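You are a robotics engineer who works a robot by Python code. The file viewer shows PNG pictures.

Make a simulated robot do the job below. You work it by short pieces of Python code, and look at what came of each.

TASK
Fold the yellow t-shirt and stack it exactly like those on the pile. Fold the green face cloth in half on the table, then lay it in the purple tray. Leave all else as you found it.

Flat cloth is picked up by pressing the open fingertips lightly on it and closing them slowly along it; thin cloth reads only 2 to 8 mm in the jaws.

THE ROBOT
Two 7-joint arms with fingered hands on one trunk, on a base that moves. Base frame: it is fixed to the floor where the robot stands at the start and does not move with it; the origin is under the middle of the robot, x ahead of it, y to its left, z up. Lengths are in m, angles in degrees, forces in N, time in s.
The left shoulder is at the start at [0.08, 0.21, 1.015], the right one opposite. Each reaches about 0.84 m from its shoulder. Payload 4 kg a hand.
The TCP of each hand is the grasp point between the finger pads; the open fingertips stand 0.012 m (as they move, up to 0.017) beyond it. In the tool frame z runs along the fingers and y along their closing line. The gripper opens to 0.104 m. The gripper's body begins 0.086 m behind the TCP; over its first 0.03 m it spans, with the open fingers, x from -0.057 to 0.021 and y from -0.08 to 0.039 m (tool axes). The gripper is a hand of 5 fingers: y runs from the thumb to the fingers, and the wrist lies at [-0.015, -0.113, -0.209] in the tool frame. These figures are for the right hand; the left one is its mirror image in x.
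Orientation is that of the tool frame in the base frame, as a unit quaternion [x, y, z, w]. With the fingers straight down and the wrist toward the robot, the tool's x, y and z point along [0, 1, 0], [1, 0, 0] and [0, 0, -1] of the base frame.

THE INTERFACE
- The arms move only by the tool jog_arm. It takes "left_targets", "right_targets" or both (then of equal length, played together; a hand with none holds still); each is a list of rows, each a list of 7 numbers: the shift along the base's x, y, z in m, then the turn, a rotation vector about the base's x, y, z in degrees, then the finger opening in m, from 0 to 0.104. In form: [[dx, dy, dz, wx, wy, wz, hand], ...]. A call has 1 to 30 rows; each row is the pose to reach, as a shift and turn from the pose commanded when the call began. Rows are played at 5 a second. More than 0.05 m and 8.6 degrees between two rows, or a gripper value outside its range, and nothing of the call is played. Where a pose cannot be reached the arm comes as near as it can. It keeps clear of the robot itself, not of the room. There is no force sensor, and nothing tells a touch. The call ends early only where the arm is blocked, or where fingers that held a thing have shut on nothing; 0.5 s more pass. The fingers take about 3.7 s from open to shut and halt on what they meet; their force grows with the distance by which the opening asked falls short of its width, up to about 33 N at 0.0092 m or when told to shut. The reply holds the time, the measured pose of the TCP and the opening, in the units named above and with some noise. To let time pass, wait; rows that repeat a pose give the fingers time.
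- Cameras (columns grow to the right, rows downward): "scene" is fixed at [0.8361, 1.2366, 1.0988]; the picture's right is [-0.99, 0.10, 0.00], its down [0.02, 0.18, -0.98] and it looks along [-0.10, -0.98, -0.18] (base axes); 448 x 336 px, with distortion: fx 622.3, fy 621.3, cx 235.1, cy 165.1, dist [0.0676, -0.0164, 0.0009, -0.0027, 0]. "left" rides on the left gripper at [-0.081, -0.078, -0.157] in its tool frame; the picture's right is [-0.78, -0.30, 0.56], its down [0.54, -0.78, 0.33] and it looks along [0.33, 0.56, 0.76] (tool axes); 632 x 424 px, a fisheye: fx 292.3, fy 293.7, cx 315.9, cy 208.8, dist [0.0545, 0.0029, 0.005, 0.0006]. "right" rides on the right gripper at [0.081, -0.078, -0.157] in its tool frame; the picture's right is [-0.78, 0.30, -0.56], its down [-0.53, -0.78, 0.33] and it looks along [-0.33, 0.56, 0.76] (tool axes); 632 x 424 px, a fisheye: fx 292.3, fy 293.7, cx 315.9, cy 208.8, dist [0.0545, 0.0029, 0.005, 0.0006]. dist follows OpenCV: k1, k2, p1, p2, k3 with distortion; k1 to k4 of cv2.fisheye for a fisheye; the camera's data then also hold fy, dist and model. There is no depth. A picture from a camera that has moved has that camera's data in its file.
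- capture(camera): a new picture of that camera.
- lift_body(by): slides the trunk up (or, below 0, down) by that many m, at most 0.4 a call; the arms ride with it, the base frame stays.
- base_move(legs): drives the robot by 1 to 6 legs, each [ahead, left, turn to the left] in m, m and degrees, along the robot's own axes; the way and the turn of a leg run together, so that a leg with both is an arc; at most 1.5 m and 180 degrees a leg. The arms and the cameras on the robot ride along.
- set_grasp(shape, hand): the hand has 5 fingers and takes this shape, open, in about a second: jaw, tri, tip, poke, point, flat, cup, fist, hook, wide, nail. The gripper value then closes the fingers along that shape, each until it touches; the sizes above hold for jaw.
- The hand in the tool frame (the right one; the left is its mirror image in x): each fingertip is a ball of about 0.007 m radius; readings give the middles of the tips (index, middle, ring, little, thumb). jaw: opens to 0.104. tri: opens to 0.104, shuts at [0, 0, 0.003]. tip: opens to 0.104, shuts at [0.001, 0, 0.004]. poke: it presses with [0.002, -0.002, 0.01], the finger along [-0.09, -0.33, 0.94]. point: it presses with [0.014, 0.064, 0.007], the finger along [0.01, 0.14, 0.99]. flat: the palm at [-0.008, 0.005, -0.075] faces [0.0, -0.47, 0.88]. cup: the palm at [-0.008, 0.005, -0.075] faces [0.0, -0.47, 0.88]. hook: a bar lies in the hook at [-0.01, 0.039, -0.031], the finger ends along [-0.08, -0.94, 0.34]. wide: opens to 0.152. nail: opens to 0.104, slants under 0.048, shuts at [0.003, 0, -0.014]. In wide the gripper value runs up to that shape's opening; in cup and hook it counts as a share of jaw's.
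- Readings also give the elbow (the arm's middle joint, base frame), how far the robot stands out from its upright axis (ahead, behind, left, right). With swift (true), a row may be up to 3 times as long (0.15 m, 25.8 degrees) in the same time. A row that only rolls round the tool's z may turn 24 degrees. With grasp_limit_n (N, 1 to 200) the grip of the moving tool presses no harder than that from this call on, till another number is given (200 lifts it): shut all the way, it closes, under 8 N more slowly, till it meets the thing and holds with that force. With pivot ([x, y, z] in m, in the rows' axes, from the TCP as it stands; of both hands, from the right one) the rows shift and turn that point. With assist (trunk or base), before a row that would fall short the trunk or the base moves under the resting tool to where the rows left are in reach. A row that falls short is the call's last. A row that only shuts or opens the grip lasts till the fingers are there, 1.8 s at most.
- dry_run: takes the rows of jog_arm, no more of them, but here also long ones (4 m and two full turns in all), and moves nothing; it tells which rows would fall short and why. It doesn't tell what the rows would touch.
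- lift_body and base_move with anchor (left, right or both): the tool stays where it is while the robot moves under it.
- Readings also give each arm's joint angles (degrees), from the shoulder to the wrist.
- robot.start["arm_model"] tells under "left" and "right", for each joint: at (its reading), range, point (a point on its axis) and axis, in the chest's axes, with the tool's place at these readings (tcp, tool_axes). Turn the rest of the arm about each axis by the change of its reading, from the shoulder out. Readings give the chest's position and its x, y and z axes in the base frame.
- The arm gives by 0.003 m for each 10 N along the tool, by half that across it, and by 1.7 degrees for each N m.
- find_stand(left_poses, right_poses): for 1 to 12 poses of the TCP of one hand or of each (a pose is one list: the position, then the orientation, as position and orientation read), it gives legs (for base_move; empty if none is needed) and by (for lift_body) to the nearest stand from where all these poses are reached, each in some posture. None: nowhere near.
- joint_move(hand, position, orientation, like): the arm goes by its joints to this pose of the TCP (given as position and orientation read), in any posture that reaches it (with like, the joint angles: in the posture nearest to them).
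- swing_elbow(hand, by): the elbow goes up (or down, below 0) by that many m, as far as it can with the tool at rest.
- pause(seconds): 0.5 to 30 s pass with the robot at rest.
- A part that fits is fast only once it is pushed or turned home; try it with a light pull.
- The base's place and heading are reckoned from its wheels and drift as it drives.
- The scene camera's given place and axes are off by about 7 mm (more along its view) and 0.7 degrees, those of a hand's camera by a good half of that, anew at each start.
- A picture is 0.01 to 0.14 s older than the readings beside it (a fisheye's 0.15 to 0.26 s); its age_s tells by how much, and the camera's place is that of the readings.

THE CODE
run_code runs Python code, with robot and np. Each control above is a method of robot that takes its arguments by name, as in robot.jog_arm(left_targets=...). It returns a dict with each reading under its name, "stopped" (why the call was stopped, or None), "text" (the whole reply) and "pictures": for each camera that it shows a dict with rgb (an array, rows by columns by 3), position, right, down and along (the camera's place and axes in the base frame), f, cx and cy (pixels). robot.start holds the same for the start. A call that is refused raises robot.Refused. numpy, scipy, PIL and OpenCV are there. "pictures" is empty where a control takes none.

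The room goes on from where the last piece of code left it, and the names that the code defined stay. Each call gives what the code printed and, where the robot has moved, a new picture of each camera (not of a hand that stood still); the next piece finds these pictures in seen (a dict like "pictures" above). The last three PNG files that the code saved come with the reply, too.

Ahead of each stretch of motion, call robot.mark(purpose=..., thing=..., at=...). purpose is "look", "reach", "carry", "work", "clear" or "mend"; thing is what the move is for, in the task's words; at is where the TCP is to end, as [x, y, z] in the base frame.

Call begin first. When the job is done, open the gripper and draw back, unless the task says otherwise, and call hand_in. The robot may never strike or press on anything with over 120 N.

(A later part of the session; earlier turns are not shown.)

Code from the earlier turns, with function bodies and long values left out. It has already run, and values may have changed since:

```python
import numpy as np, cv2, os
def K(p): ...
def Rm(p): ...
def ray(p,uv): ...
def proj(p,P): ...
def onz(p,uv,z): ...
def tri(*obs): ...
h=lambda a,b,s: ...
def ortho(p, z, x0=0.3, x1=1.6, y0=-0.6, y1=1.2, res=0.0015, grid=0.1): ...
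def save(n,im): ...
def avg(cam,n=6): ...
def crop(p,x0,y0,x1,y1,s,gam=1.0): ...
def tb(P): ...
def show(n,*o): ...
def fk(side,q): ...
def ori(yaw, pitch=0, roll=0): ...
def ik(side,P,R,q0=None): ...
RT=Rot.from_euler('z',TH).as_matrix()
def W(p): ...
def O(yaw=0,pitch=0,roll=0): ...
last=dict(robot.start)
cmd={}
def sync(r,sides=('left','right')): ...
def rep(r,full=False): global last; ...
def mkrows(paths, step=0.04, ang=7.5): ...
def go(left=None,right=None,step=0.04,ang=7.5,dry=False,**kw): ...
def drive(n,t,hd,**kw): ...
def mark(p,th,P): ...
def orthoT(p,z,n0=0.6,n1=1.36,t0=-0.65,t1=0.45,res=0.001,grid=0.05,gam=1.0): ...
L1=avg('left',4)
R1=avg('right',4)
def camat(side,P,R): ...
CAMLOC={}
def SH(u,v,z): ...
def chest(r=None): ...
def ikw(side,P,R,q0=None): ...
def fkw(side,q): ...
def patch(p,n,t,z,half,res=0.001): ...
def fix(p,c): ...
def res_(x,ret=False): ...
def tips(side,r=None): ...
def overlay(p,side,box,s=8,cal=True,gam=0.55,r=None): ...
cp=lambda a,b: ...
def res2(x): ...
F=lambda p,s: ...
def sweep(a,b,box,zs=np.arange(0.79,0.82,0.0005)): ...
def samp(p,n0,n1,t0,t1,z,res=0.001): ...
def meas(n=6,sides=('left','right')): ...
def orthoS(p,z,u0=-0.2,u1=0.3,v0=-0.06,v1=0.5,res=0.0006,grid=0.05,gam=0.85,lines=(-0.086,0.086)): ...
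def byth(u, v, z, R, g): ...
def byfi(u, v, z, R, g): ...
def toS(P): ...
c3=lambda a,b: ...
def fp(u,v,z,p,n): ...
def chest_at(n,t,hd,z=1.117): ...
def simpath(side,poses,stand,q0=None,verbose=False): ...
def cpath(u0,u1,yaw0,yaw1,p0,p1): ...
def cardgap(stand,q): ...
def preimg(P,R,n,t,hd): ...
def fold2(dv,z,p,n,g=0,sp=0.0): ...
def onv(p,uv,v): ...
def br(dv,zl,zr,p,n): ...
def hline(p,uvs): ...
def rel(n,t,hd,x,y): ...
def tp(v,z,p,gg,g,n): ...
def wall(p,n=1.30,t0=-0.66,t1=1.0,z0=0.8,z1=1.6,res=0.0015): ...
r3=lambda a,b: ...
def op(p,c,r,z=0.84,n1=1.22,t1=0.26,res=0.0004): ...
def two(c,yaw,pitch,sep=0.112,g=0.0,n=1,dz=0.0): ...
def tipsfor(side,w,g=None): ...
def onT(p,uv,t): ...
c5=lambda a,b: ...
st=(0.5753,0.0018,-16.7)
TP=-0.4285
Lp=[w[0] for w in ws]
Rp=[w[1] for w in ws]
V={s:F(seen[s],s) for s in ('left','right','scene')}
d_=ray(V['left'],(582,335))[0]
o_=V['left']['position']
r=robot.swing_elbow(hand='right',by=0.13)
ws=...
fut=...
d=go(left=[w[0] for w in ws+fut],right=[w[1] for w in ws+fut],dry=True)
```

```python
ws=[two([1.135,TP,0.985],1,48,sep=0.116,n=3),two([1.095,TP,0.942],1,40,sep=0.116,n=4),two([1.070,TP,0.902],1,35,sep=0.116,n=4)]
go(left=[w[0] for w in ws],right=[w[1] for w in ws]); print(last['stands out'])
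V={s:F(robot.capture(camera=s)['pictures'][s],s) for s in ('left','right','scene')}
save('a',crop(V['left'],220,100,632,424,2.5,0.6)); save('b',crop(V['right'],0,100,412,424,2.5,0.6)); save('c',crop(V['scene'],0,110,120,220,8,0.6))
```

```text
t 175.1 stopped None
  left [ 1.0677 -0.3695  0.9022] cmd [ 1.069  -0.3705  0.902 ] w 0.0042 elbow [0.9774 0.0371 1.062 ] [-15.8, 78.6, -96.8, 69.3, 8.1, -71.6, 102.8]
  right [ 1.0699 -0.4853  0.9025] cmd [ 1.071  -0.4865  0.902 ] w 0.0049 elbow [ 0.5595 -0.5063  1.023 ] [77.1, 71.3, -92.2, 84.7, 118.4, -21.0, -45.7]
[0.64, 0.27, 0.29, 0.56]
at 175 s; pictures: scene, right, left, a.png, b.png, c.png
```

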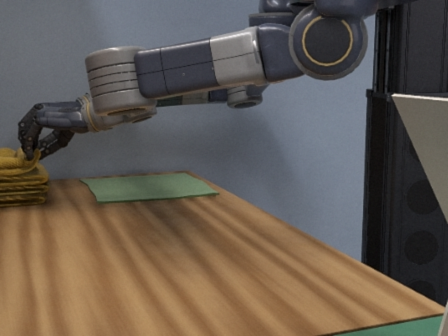

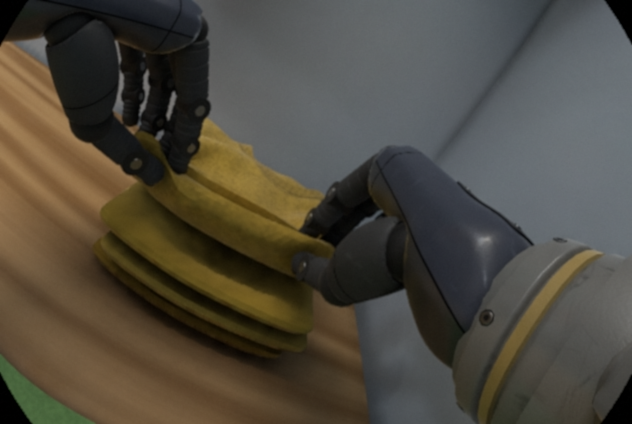

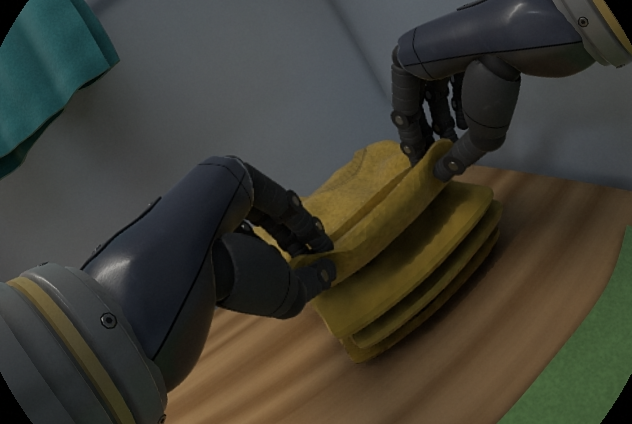

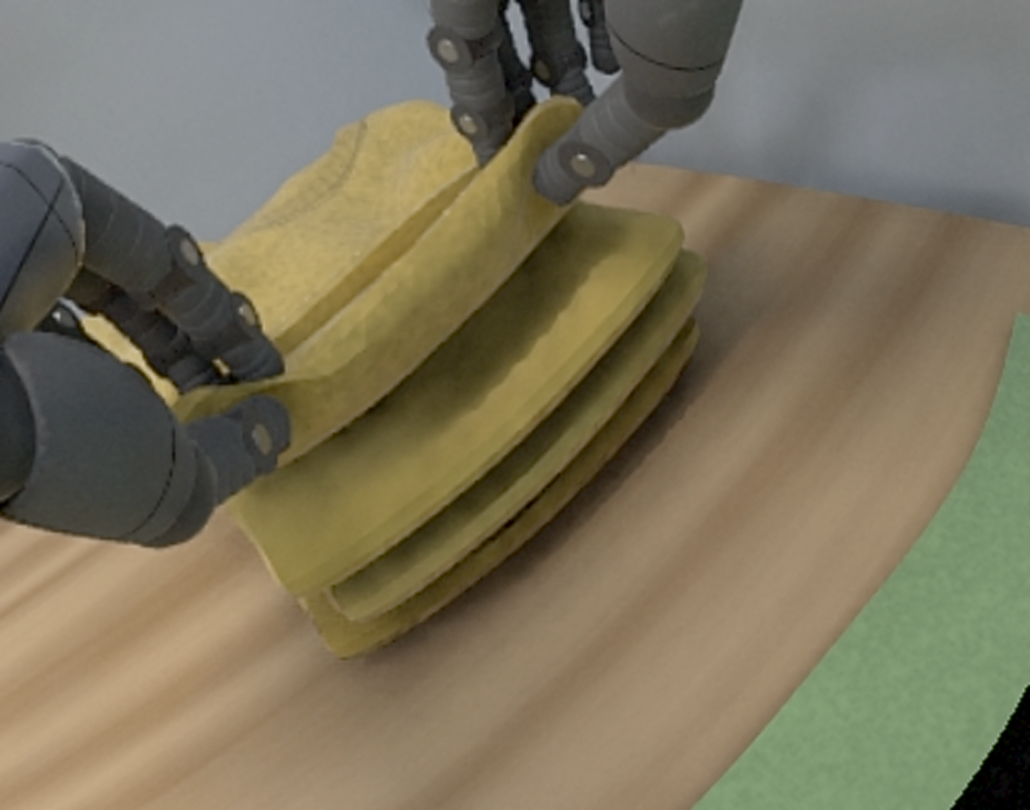

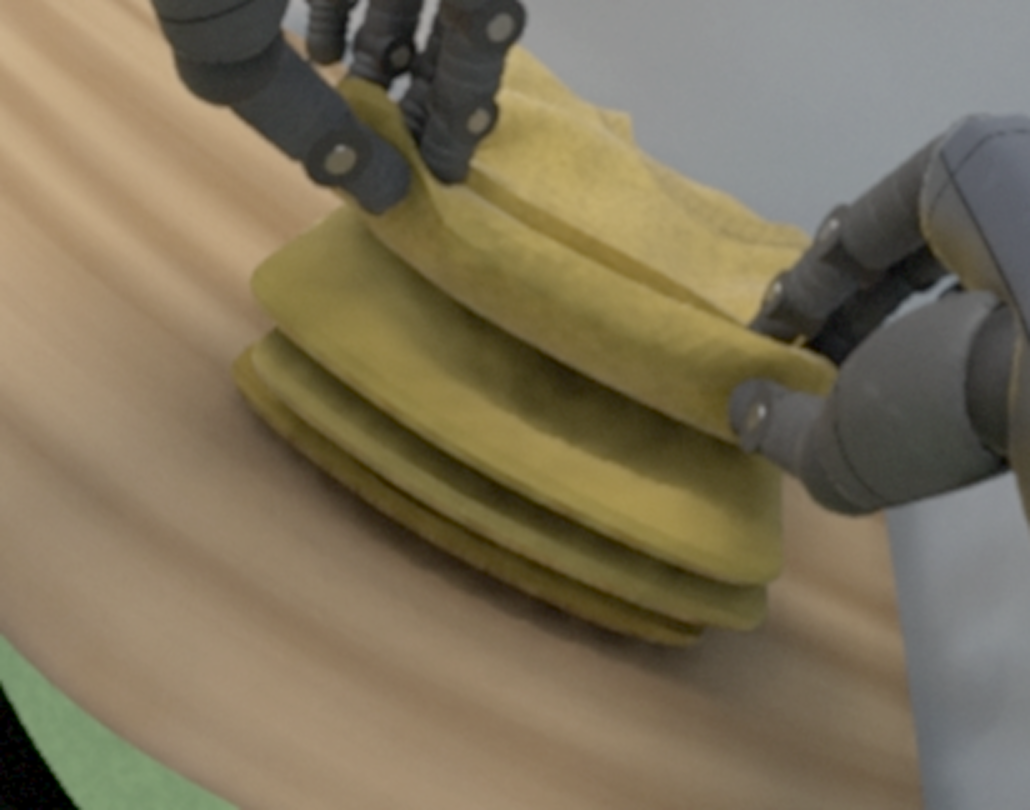

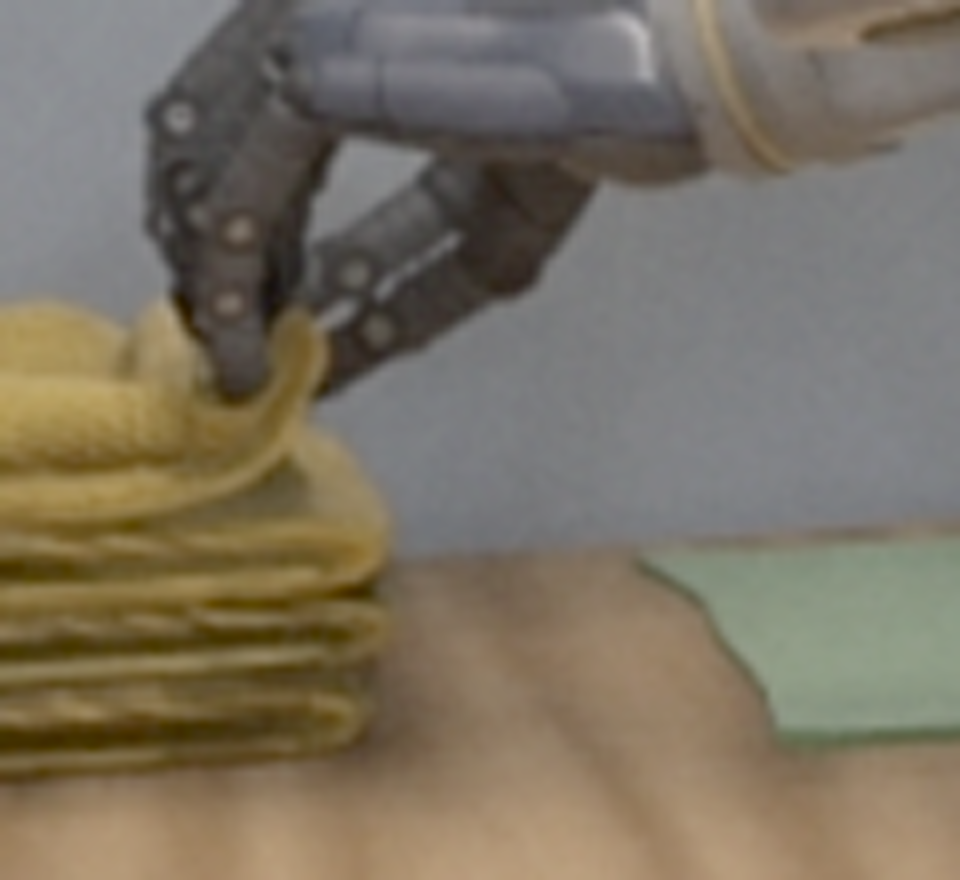

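```python
for z in (0.88,0.89): print(z,'collar pts',tb(onz(V['left'],[(355,150),(385,140)],z)),tb(onz(V['right'],[(252,146)],z)))
ws=[two([1.058,TP,0.882],1,37,sep=0.116,n=3),two([1.048,TP,0.886],1,34,sep=0.116,g=0.028,n=6),two([1.025,TP,0.90],1,26,sep=0.118,g=0.04,n=3),two([1.02,TP,0.945],1,8,sep=0.122,g=0.04,n=4)]
for w in ws[:3]: print(tipsfor('left',w[0])[[0,2,4]].ravel(),tipsfor('right',w[1])[[0,4]].ravel())
d=go(left=[w[0] for w in ws],right=[w[1] for w in ws],dry=True)
if 'every row is in reach' in d['text']:
    go(left=[w[0] for w in ws[:1]],right=[w[1] for w in ws[:1]])
    mark('clear','yellow t-shirt',ws[-1][0][0])
    go(left=[w[0] for w in ws[1:]],right=[w[1] for w in ws[1:]]); print(last['stands out'])
    V=meas(2); V['scene']=F(avg('scene',3),'scene')
    save('a',orthoT(V['left'],0.89,0.98,1.32,-0.60,-0.26,0.0004,0.02,0.7)); save('b',orthoT(V['right'],0.89,0.98,1.32,-0.60,-0.26,0.0004,0.02,0.7)); save('c',crop(V['scene'],0,110,120,220,8,0.6))
```

```text
0.88 collar pts [[ 1.2881 -0.5205  0.88  ]
 [ 1.244  -0.5485  0.88  ]] [[ 1.286  -0.3966  0.88  ]]
0.89 collar pts [[ 1.2561 -0.5075  0.89  ]
 [ 1.2157 -0.5332  0.89  ]] [[ 1.2519 -0.3998  0.89  ]]
[ 1.0615 -0.3794  0.8835  1.0751 -0.349   0.8836  1.0524 -0.3691  0.8749] [ 1.0662 -0.4797  0.8834  1.0544 -0.4866  0.8748]
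[ 1.0625 -0.3836  0.8949  1.0761 -0.3533  0.8942  1.0311 -0.3648  0.8716] [ 1.0679 -0.4789  0.8948  1.0324 -0.4874  0.8713]
[ 1.0457 -0.3844  0.9092  1.0591 -0.3541  0.9066  1.0011 -0.3621  0.8854] [ 1.0513 -0.4795  0.9087  1.0022 -0.4887  0.8851]
16 rows: every row is in reach
left fingertips at the last pose, as now bent (base frame): [[1.091, -0.065, 0.945], [1.092, -0.049, 0.94], [1.086, -0.032, 0.937], [1.087, -0.014, 0.944], [1.075, -0.061, 0.944]]
right fingertips at the last pose, as now bent (base frame): [[1.127, -0.164, 0.943], [1.132, -0.179, 0.942], [1.132, -0.197, 0.942], [1.138, -0.213, 0.953], [1.111, -0.174, 0.943]]
t 176.2 stopped None
  left [ 1.0563 -0.3699  0.8838] cmd [ 1.057  -0.3705  0.882 ] w 0.0042 elbow [0.9706 0.0318 1.049 ] [-17.4, 76.1, -98.5, 68.8, 3.9, -73.1, 105.6]
  right [ 1.0586 -0.4848  0.8835] cmd [ 1.059  -0.4865  0.882 ] w 0.0049 elbow [ 0.5461 -0.4887  0.986 ] [80.2, 63.7, -90.2, 84.9, 117.9, -22.9, -53.2]
t 180.0 stopped None
  left [ 1.0187 -0.3672  0.9447] cmd [ 1.0189 -0.3675  0.945 ] w 0.0397 elbow [0.9839 0.0445 1.077 ] [-13.9, 83.0, -79.7, 71.9, 35.9, -75.3, 91.4]
  right [ 1.0201 -0.4881  0.945 ] cmd [ 1.0211 -0.4895  0.945 ] w 0.0386 elbow [ 0.5816 -0.5161  1.184 ] [72.5, 102.2, -100.0, 84.5, 122.9, -38.7, -19.0]
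[0.62, 0.27, 0.29, 0.56]
left dev mm [-0.3  0.2 -0.2] sd [0. 0. 0.] rot [ 0.   -0.24 -0.16]
right dev mm [-1.2  1.4 -0.2] sd [0. 0. 0.] rot [ 0.18 -0.29 -0.13]
at 180 s; pictures: scene, right, left, a.png, b.png, c.png
```

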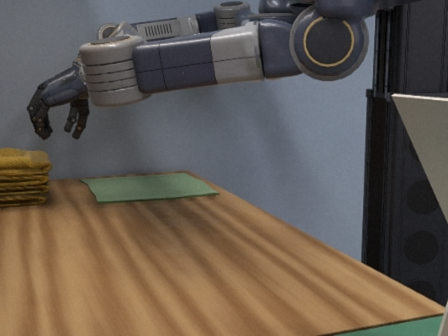

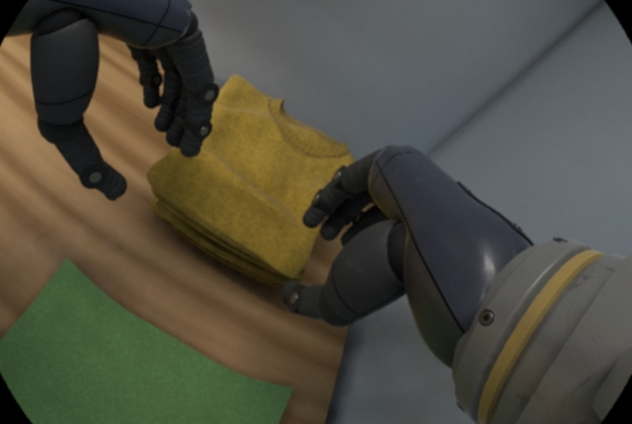

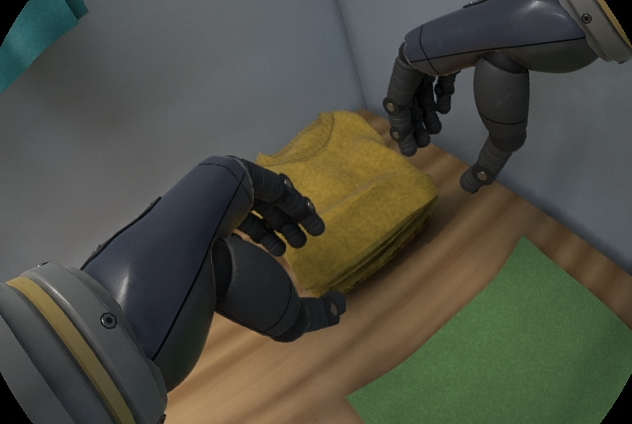

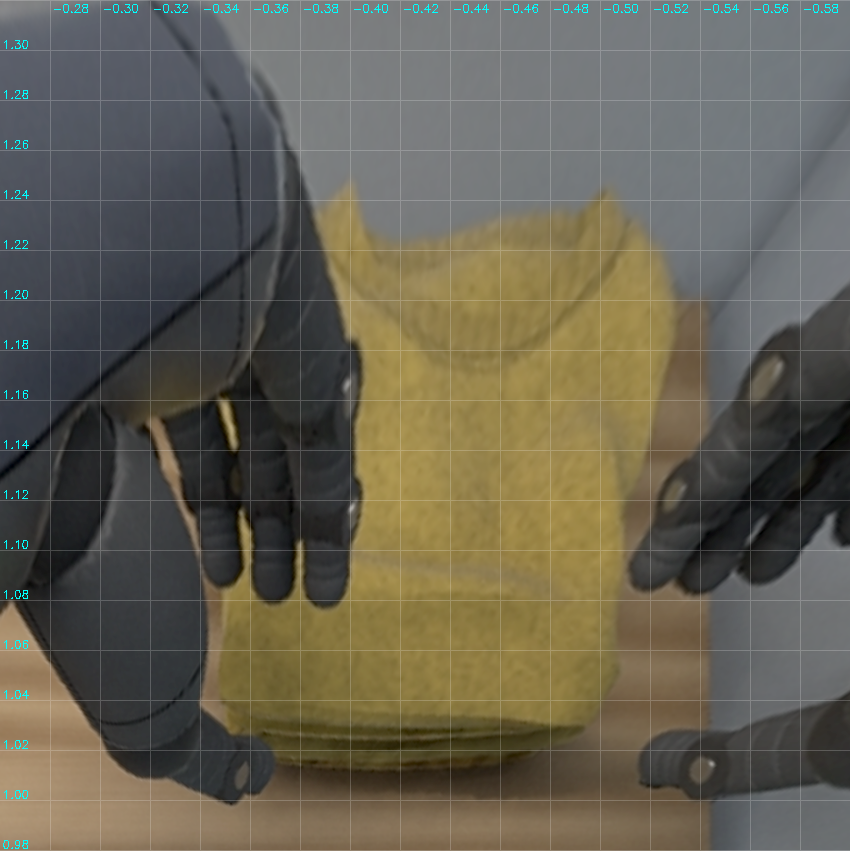

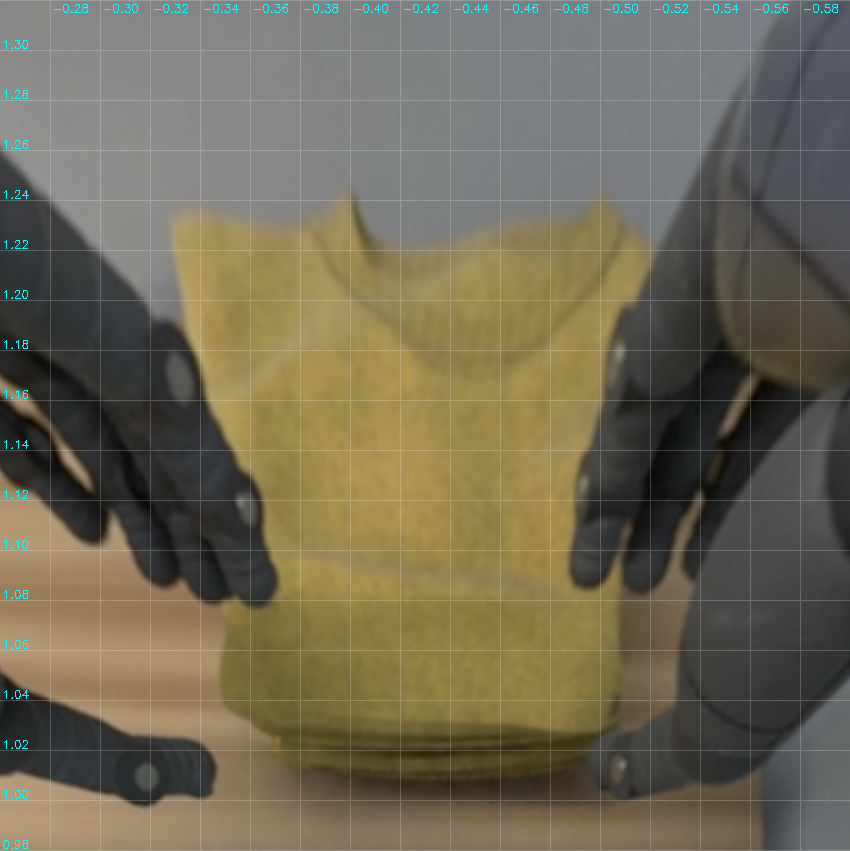

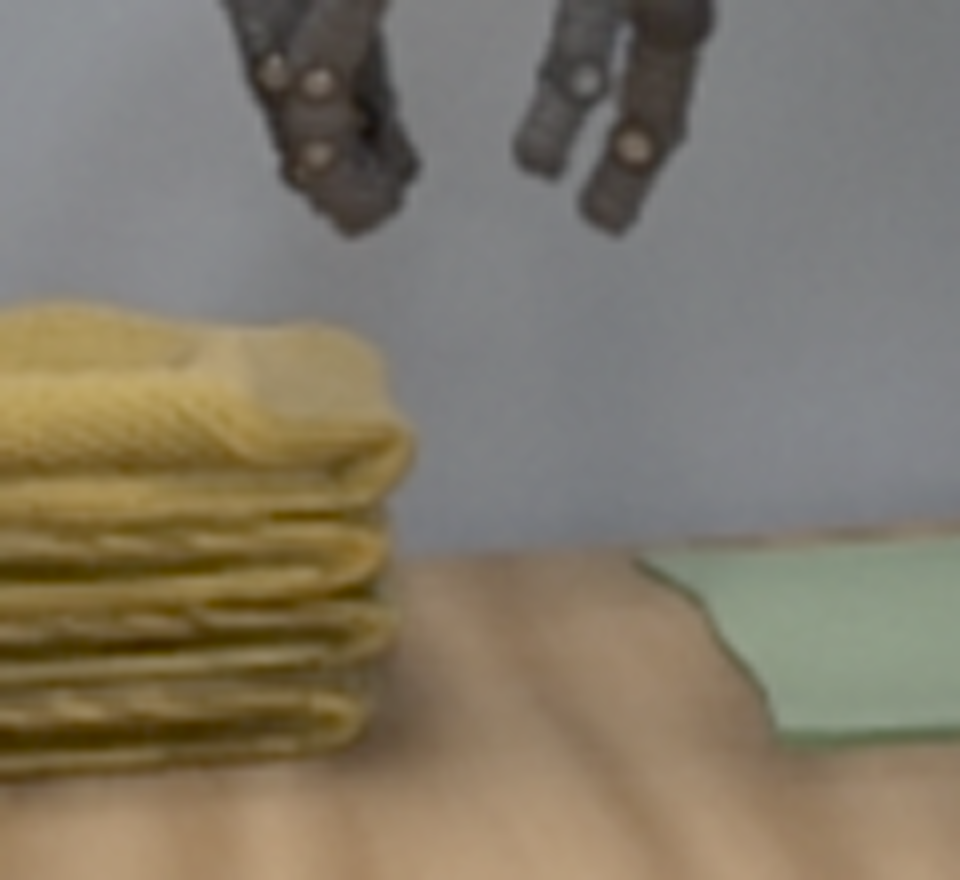

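```python
print(last['time_s'])
V=meas(4)
def o2(p,c,r,z=0.89): return proj(p,W([1.32-r*0.0004,-0.26-c*0.0004,z]))[0]
for nm,a,b in [('collar L',(351,184),(350,190)),('collar R',(606,188),(603,194)),('neck low',(478,368),(480,370)),('fold L',(220,690),(222,685)),('fold R',(617,675),(620,680))]:
    show(nm,(V['left'],o2(V['left'],*a)),(V['right'],o2(V['right'],*b)))
def hmap(Va,Vb,ns,ts,zs,half=0.011):
    n0,n1,t0,t1=min(ns)-0.03,max(ns)+0.03,min(ts)-0.03,max(ts)+0.03; C=[]
    k=int(2*half/0.001)|1
    for z in zs:
        a=samp(Va,n0,n1,t0,t1,z); b=samp(Vb,n0,n1,t0,t1,z)
        a=cv2.GaussianBlur(a,(0,0),0.5)-cv2.GaussianBlur(a,(0,0),4); b=cv2.GaussianBlur(b,(0,0),0.5)-cv2.GaussianBlur(b,(0,0),4)
        B=lambda x:cv2.blur(x,(k,k)); C.append(B(a*b)/np.sqrt(B(a*a)*B(b*b)+1e-12))
    C=np.array(C)
    for n in ns:
        row=[]
        for t in ts:
            c=C[:,int((n-n0)/0.001),int((t-t0)/0.001)]; i=c.argmax(); row.append(f'{zs[i]:.3f}' if c[i]>0.7 else '  -  ')
        print(f'{n:.2f}',' '.join(row))
ts=np.arange(-0.36,-0.52,-0.02); print('    ',' '.join(f'{t:.2f}' for t in ts))
hmap(V['left'],V['right'],np.arange(1.22,1.04,-0.02),ts,np.arange(0.865,0.925,0.001))
save('a',crop(V['left'],230,90,460,310,4.5,0.65)); save('b',crop(V['right'],130,55,370,300,4,0.65))
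```

```text
180.0
left dev mm [-0.3  0.2 -0.2] sd [0. 0. 0.] rot [ 0.   -0.24 -0.16]
right dev mm [-1.2  1.4 -0.2] sd [0. 0. 0.] rot [ 0.18 -0.29 -0.13]
collar L [ 1.3068 -0.0234  0.8906] [0.0007, 0.0007] table frame [ 1.2442 -0.4001  0.8906]
collar R [ 1.3325 -0.1208  0.8919] [0.0007, 0.0007] table frame [ 1.2407 -0.5008  0.8919]
neck low [ 1.2561 -0.0931  0.8874] [0.0002, 0.0002] table frame [ 1.1756 -0.4522  0.8874]
fold L [ 1.1025 -0.0305  0.8874] [0.0009, 0.0009] table frame [ 1.0466 -0.3479  0.8874]
fold R [ 1.1545 -0.1839  0.8852] [0.0008, 0.0008] table frame [ 1.0521 -0.5098  0.8852]
     -0.36 -0.38 -0.40 -0.42 -0.44 -0.46 -0.48 -0.50 -0.52
1.22   -     -     -     -     -     -     -   0.894   -  
1.20   -     -     -     -     -   0.895 0.891   -     -  
1.18   -     -     -   0.901 0.895 0.887 0.885   -     -  
1.16 0.890   -     -   0.906   -   0.888   -     -   0.877
1.14   -     -     -     -     -   0.884   -     -     -  
1.12   -     -     -     -     -   0.887   -     -     -  
1.10   -     -     -     -     -     -     -     -     -  
1.08   -     -     -     -     -     -     -     -     -  
1.06   -     -     -     -     -     -   0.890   -     -
at 180 s; pictures: a.png, b.png
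```

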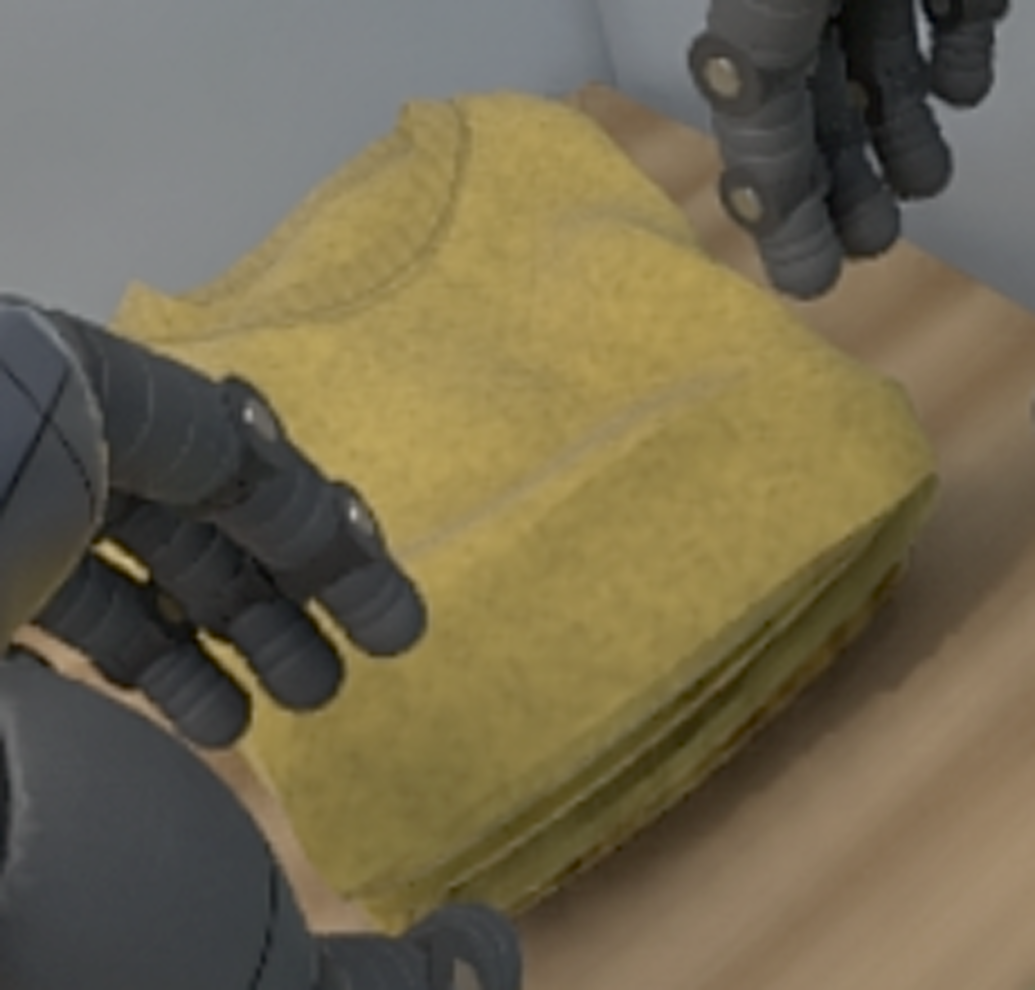

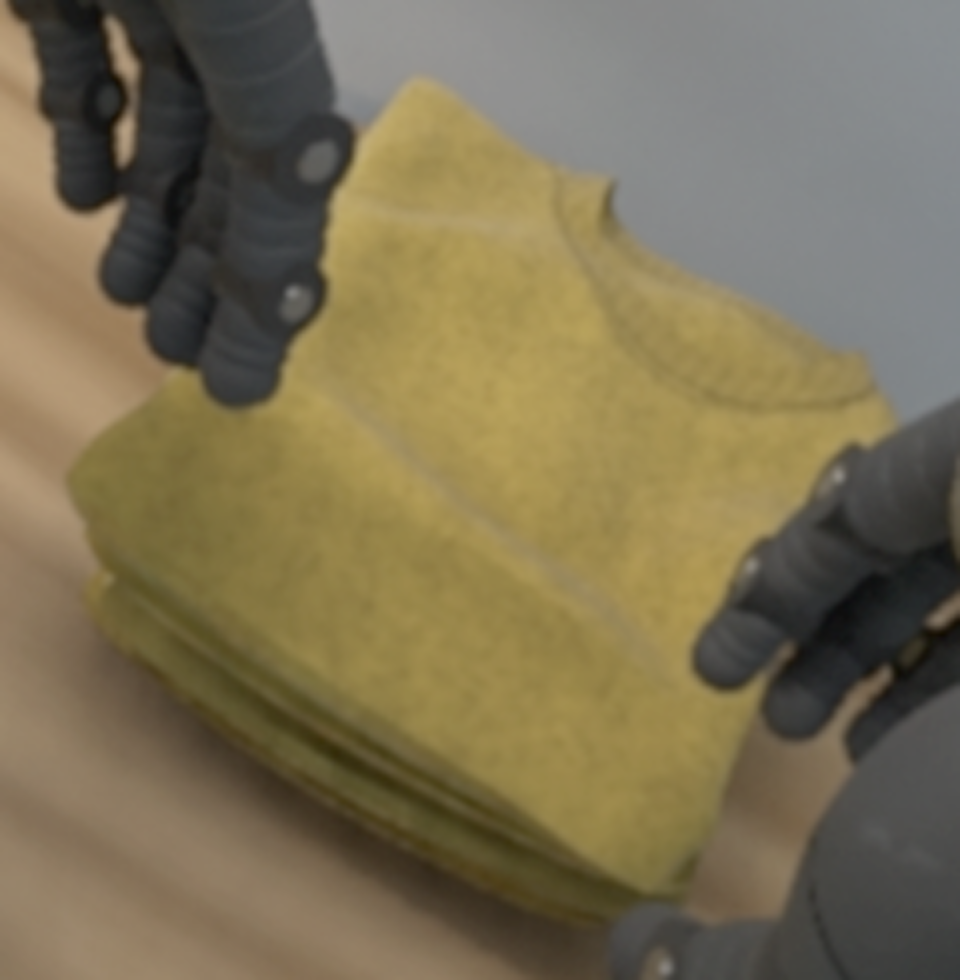

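```python
print(last['time_s'])
w=two([1.070,TP,0.902],1,35,sep=0.116)
def camfor(side,P,R):
    p=dict(L1 if side=='left' else R1); p['position']=P+R@CAMLOC[side][0]; p['right'],p['down'],p['along']=CAMLOC[side][1]@R.T; return F(p,side)
Lo=camfor('left',W([1.0677,-0.3695,0.9022]),w[0][1]); Ro=camfor('right',W([1.0699,-0.4853,0.9025]),w[1][1])
show('collar L check',(Ro,(252,145)),(V['right'],(130+612/4,55+178/4)))
show('shoulder L',(Ro,(207,119)),(V['right'],(130+420/4,55+76/4)))
for z in (0.875,0.885,0.895,0.905): print(z,'shoulder L',tb(onz(V['right'],[(130+420/4,55+76/4)],z)),'right side',tb(onz(V['left'],[(230+545/4.5,90+100/4.5),(230+600/4.5,90+135/4.5),(230+695/4.5,90+235/4.5)],z)).round(3).tolist())
def opic(p,z): return orthoT(p,z,0.62,1.02,-0.66,-0.24,0.0005,0.02,0.8)
save('a',np.hstack([opic(V['left'],0.804)[:,:],opic(V['right'],0.804)])[:,:1680])
```

```text
180.0
collar L check [ 1.2952 -0.028   0.8971] [0.0005, 0.0005] table frame [ 1.2318 -0.4012  0.8971]
shoulder L [1.2665 0.0294 0.8977] [0.0038, 0.0038] table frame [ 1.221  -0.3379  0.8977]
0.875 shoulder L [[ 1.2552 -0.3228  0.875 ]] right side [[1.224, -0.539, 0.875], [1.194, -0.537, 0.875], [1.137, -0.523, 0.875]]
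0.885 shoulder L [[ 1.24   -0.3277  0.885 ]] right side [[1.21, -0.531, 0.885], [1.182, -0.529, 0.885], [1.128, -0.516, 0.885]]
0.895 shoulder L [[ 1.2248 -0.3327  0.895 ]] right side [[1.197, -0.524, 0.895], [1.17, -0.522, 0.895], [1.118, -0.509, 0.895]]
0.905 shoulder L [[ 1.2095 -0.3377  0.905 ]] right side [[1.184, -0.516, 0.905], [1.158, -0.514, 0.905], [1.108, -0.502, 0.905]]
at 180 s; pictures: a.png
```

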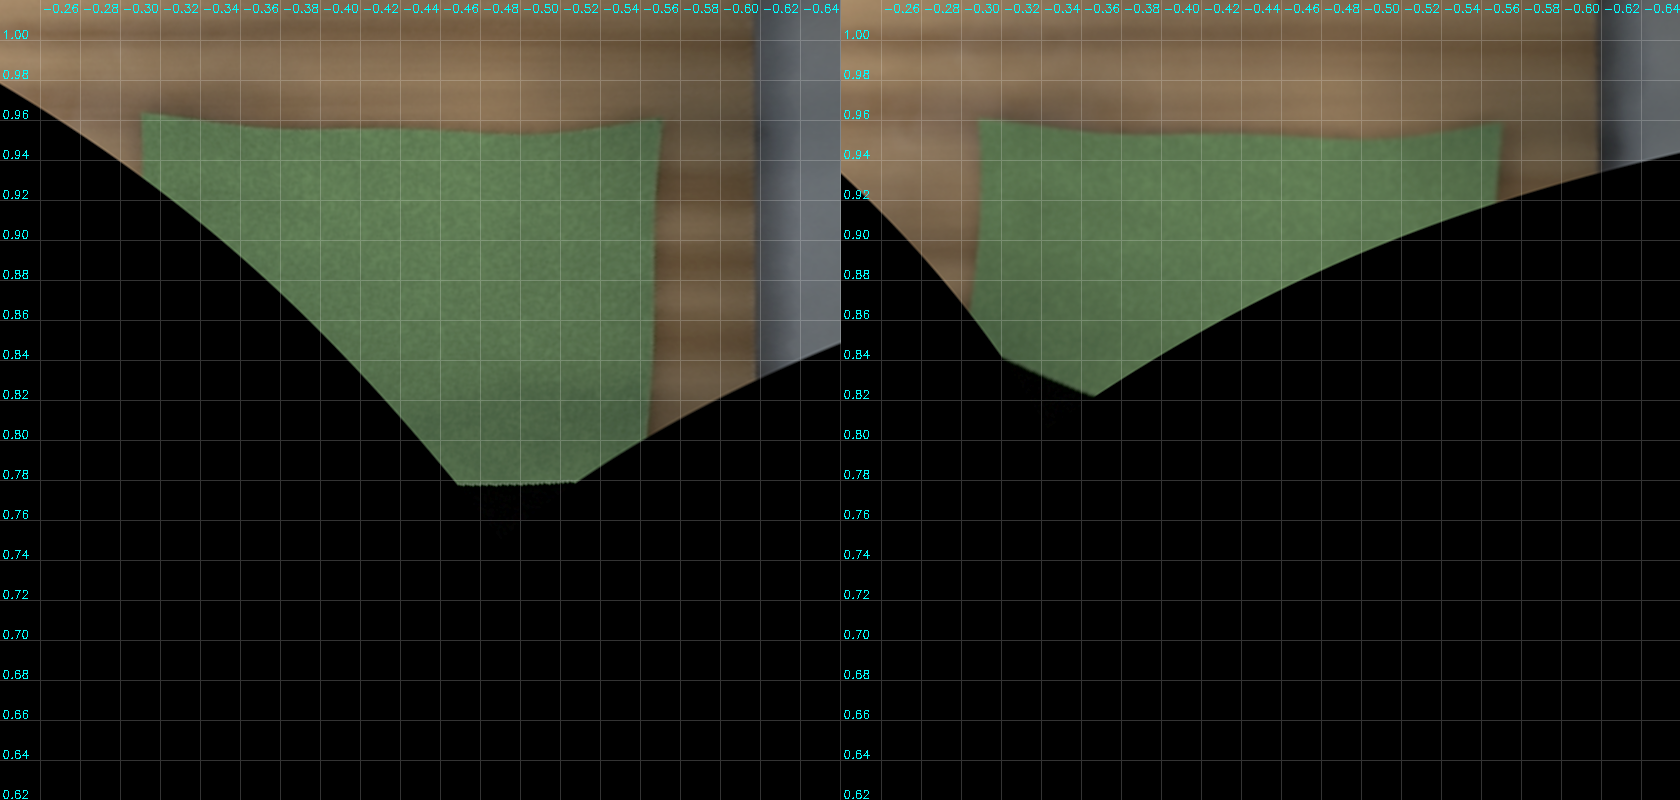

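```python
Rp=[(W([0.94,-0.535,0.92]),O(-8,4),0.04)]
d=go(right=Rp,dry=True); _=simpath('right',[(Rp[0][0],Rp[0][1])],st,verbose=True)
if 'every row is in reach' in d['text']:
    mark('clear','yellow t-shirt',Rp[0][0]); go(right=Rp); print(last['stands out'])
    mark('work','yellow t-shirt',W([1.11,-0.395,0.815]))
    r=robot.set_grasp(shape='flat',hand='left'); rep(r); print(r['left_fingertips'],r['left_grip_width'])
    Rf=O(-15,28); print('tips from TCP, flat',tb(np.array(r['left_fingertips'])@Rf.T),'palm',tb(Rf@[0.008,0.005,-0.075]))
```

```text
3 rows: every row is in reach
right fingertips at the last pose, as now bent (base frame): [[1.079, -0.23, 0.918], [1.082, -0.247, 0.918], [1.084, -0.263, 0.922], [1.089, -0.277, 0.934], [1.026, -0.245, 0.915]]
right 0.0 [  81.  111. -110.   94.  115.  -29.   -6.] elbow [ 0.53 -0.5   1.23] wrist [ 0.81 -0.53  1.12]
t 181.6 stopped None
  left [ 1.0186 -0.367   0.9449] cmd [ 1.0189 -0.3675  0.945 ] w 0.0397 elbow [0.9842 0.0455 1.078 ] [-13.8, 82.9, -79.7, 71.9, 35.8, -75.3, 91.5]
  right [ 0.9388 -0.5347  0.9206] cmd [ 0.94  -0.535  0.92 ] w 0.0386 elbow [ 0.5161 -0.5047  1.188 ] [85.7, 102.8, -100.6, 96.1, 102.6, -37.2, -1.4]
[0.58, 0.27, 0.29, 0.56]
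t 182.5 stopped None
  left [ 1.0188 -0.367   0.945 ] cmd [ 1.0189 -0.3675  0.945 ] w 0.096 elbow [0.9842 0.0455 1.078 ] [-13.8, 82.9, -79.7, 71.9, 35.8, -75.3, 91.5]
  right [ 0.939  -0.5345  0.9205] cmd [ 0.94  -0.535  0.92 ] w 0.0386 elbow [ 0.5161 -0.5047  1.188 ] [85.7, 102.8, -100.6, 96.1, 102.7, -37.2, -1.5]
[[-0.0107, 0.0923, -0.0193], [0.012, 0.1025, -0.016], [0.0325, 0.0923, -0.0201], [0.0545, 0.0707, -0.0305], [-0.0461, 0.0525, -0.0462]] 0.096
tips from TCP, flat [[ 0.0672 -0.0291  0.0604]
 [ 0.0833 -0.0099  0.0622]
 [ 0.078   0.0127  0.0611]
 [ 0.0606  0.0402  0.0601]
 [ 0.0119 -0.0509  0.0654]] palm [-0.0277  0.0157  0.0686]
at 183 s; pictures: scene, right, left
```

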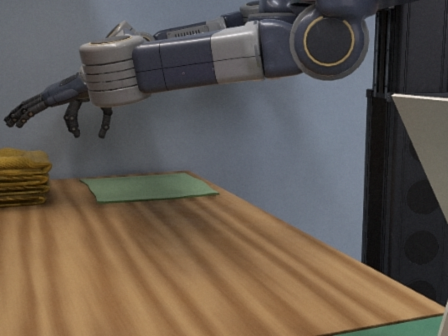

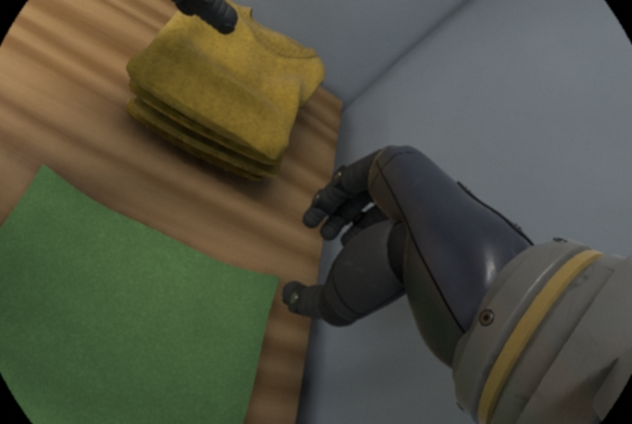

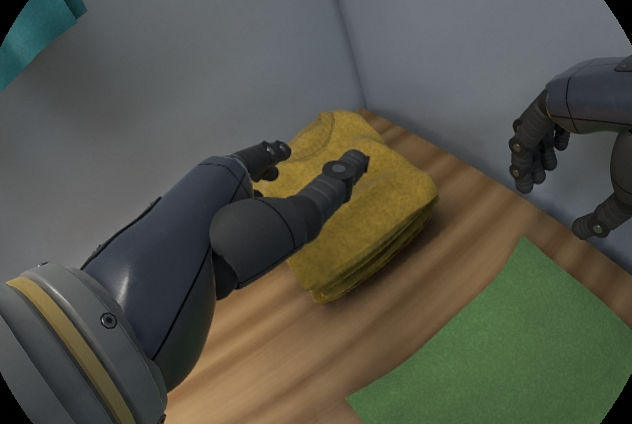

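```python
cmd['left'][2]=0.104; Rf=O(-20,31)
Pp=np.array([1.112,-0.412,0.819])
Lp=[(W(Pp+[-0.02,0.01,0.075]),Rf,0.104,4),(W(Pp+[0,0,0.04]),Rf,0.104,2),(W(Pp),Rf,0.104,4),(W(Pp),Rf,0.104,2),(W(Pp+[0,0,0.045]),Rf,0.104,2)]
d=go(left=Lp,dry=True); _=simpath('left',[(w[0],w[1]) for w in Lp],st,verbose=True)
if 'every row is in reach' in d['text']:
    go(left=Lp)
    mark('clear','yellow t-shirt',W([0.95,-0.30,0.93]))
    go(left=[(W([1.03,-0.36,0.90]),O(-25,18),0.104,3),(W([0.945,-0.315,0.925]),O(-30,4),0.104,3)])
    r=robot.set_grasp(shape='jaw',hand='left'); rep(r)
    V=meas(3); V['scene']=F(avg('scene',3),'scene')
    save('a',orthoT(V['right'],0.885,0.98,1.32,-0.60,-0.26,0.0004,0.02,0.7)); save('b',crop(V['left'],200,20,500,280,3.5,0.7)); save('c',crop(V['scene'],0,110,120,220,8,0.6))
```

```text
14 rows: every row is in reach
left fingertips at the last pose, as now bent (base frame): [[1.251, -0.088, 0.928], [1.263, -0.066, 0.931], [1.255, -0.044, 0.93], [1.23, -0.022, 0.928], [1.202, -0.12, 0.931]]
left 0.0 [-30.  80. -95.  43.  17. -68.  93.] elbow [ 0.93 -0.02  1.07] wrist [ 0.9  -0.32  1.01]
left 0.0 [-34.  77. -96.  31.  16. -60.  94.] elbow [ 0.91 -0.04  1.05] wrist [ 0.92 -0.33  0.98]
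left 0.0 [-38.  73. -97.  24.  14. -56.  98.] elbow [ 0.89 -0.04  1.03] wrist [ 0.92 -0.33  0.94]
left 0.0 [-38.  73. -97.  24.  14. -56.  98.] elbow [ 0.89 -0.04  1.03] wrist [ 0.92 -0.33  0.94]
left 0.0 [-34.  77. -96.  32.  16. -61.  94.] elbow [ 0.91 -0.04  1.05] wrist [ 0.92 -0.33  0.98]
t 185.8 stopped None
  left [ 1.1109 -0.4117  0.8638] cmd [ 1.112 -0.412  0.864] w 0.0 elbow [ 0.9234 -0.0312  1.056 ] [-32.9, 77.8, -96.1, 36.0, 15.6, -63.2, 94.6]
  right [ 0.9389 -0.5345  0.9205] cmd [ 0.94  -0.535  0.92 ] w 0.0386 elbow [ 0.5152 -0.5044  1.188 ] [85.8, 102.9, -100.5, 96.1, 102.8, -37.3, -1.4]
t 187.5 stopped None
  left [ 0.9442 -0.314   0.9255] cmd [ 0.945 -0.315  0.925] w 0.0 elbow [0.9773 0.0297 1.09  ] [-17.0, 85.3, -82.5, 81.1, 42.9, -91.1, 81.3]
  right [ 0.9389 -0.5343  0.9205] cmd [ 0.94  -0.535  0.92 ] w 0.0386 elbow [ 0.5161 -0.5047  1.187 ] [85.7, 102.9, -100.5, 96.1, 102.8, -37.4, -1.4]
t 188.4 stopped None
  left [ 0.9446 -0.3142  0.9251] cmd [ 0.945 -0.315  0.925] w 0.0978 elbow [0.9773 0.0297 1.09  ] [-17.0, 85.3, -82.5, 80.9, 43.0, -91.1, 81.2]
  right [ 0.9389 -0.5343  0.9205] cmd [ 0.94  -0.535  0.92 ] w 0.0386 elbow [ 0.5161 -0.5047  1.187 ] [85.7, 102.9, -100.5, 96.1, 102.8, -37.4, -1.4]
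left dev mm [-0.5  0.9  0.3] sd [0. 0. 0.] rot [-0.11 -0.25 -0.01]
right dev mm [-1.2  1.   0.5] sd [0. 0. 0.] rot [-0.02  0.04  0.23]
at 189 s; pictures: scene, left, a.png, b.png, c.png
```

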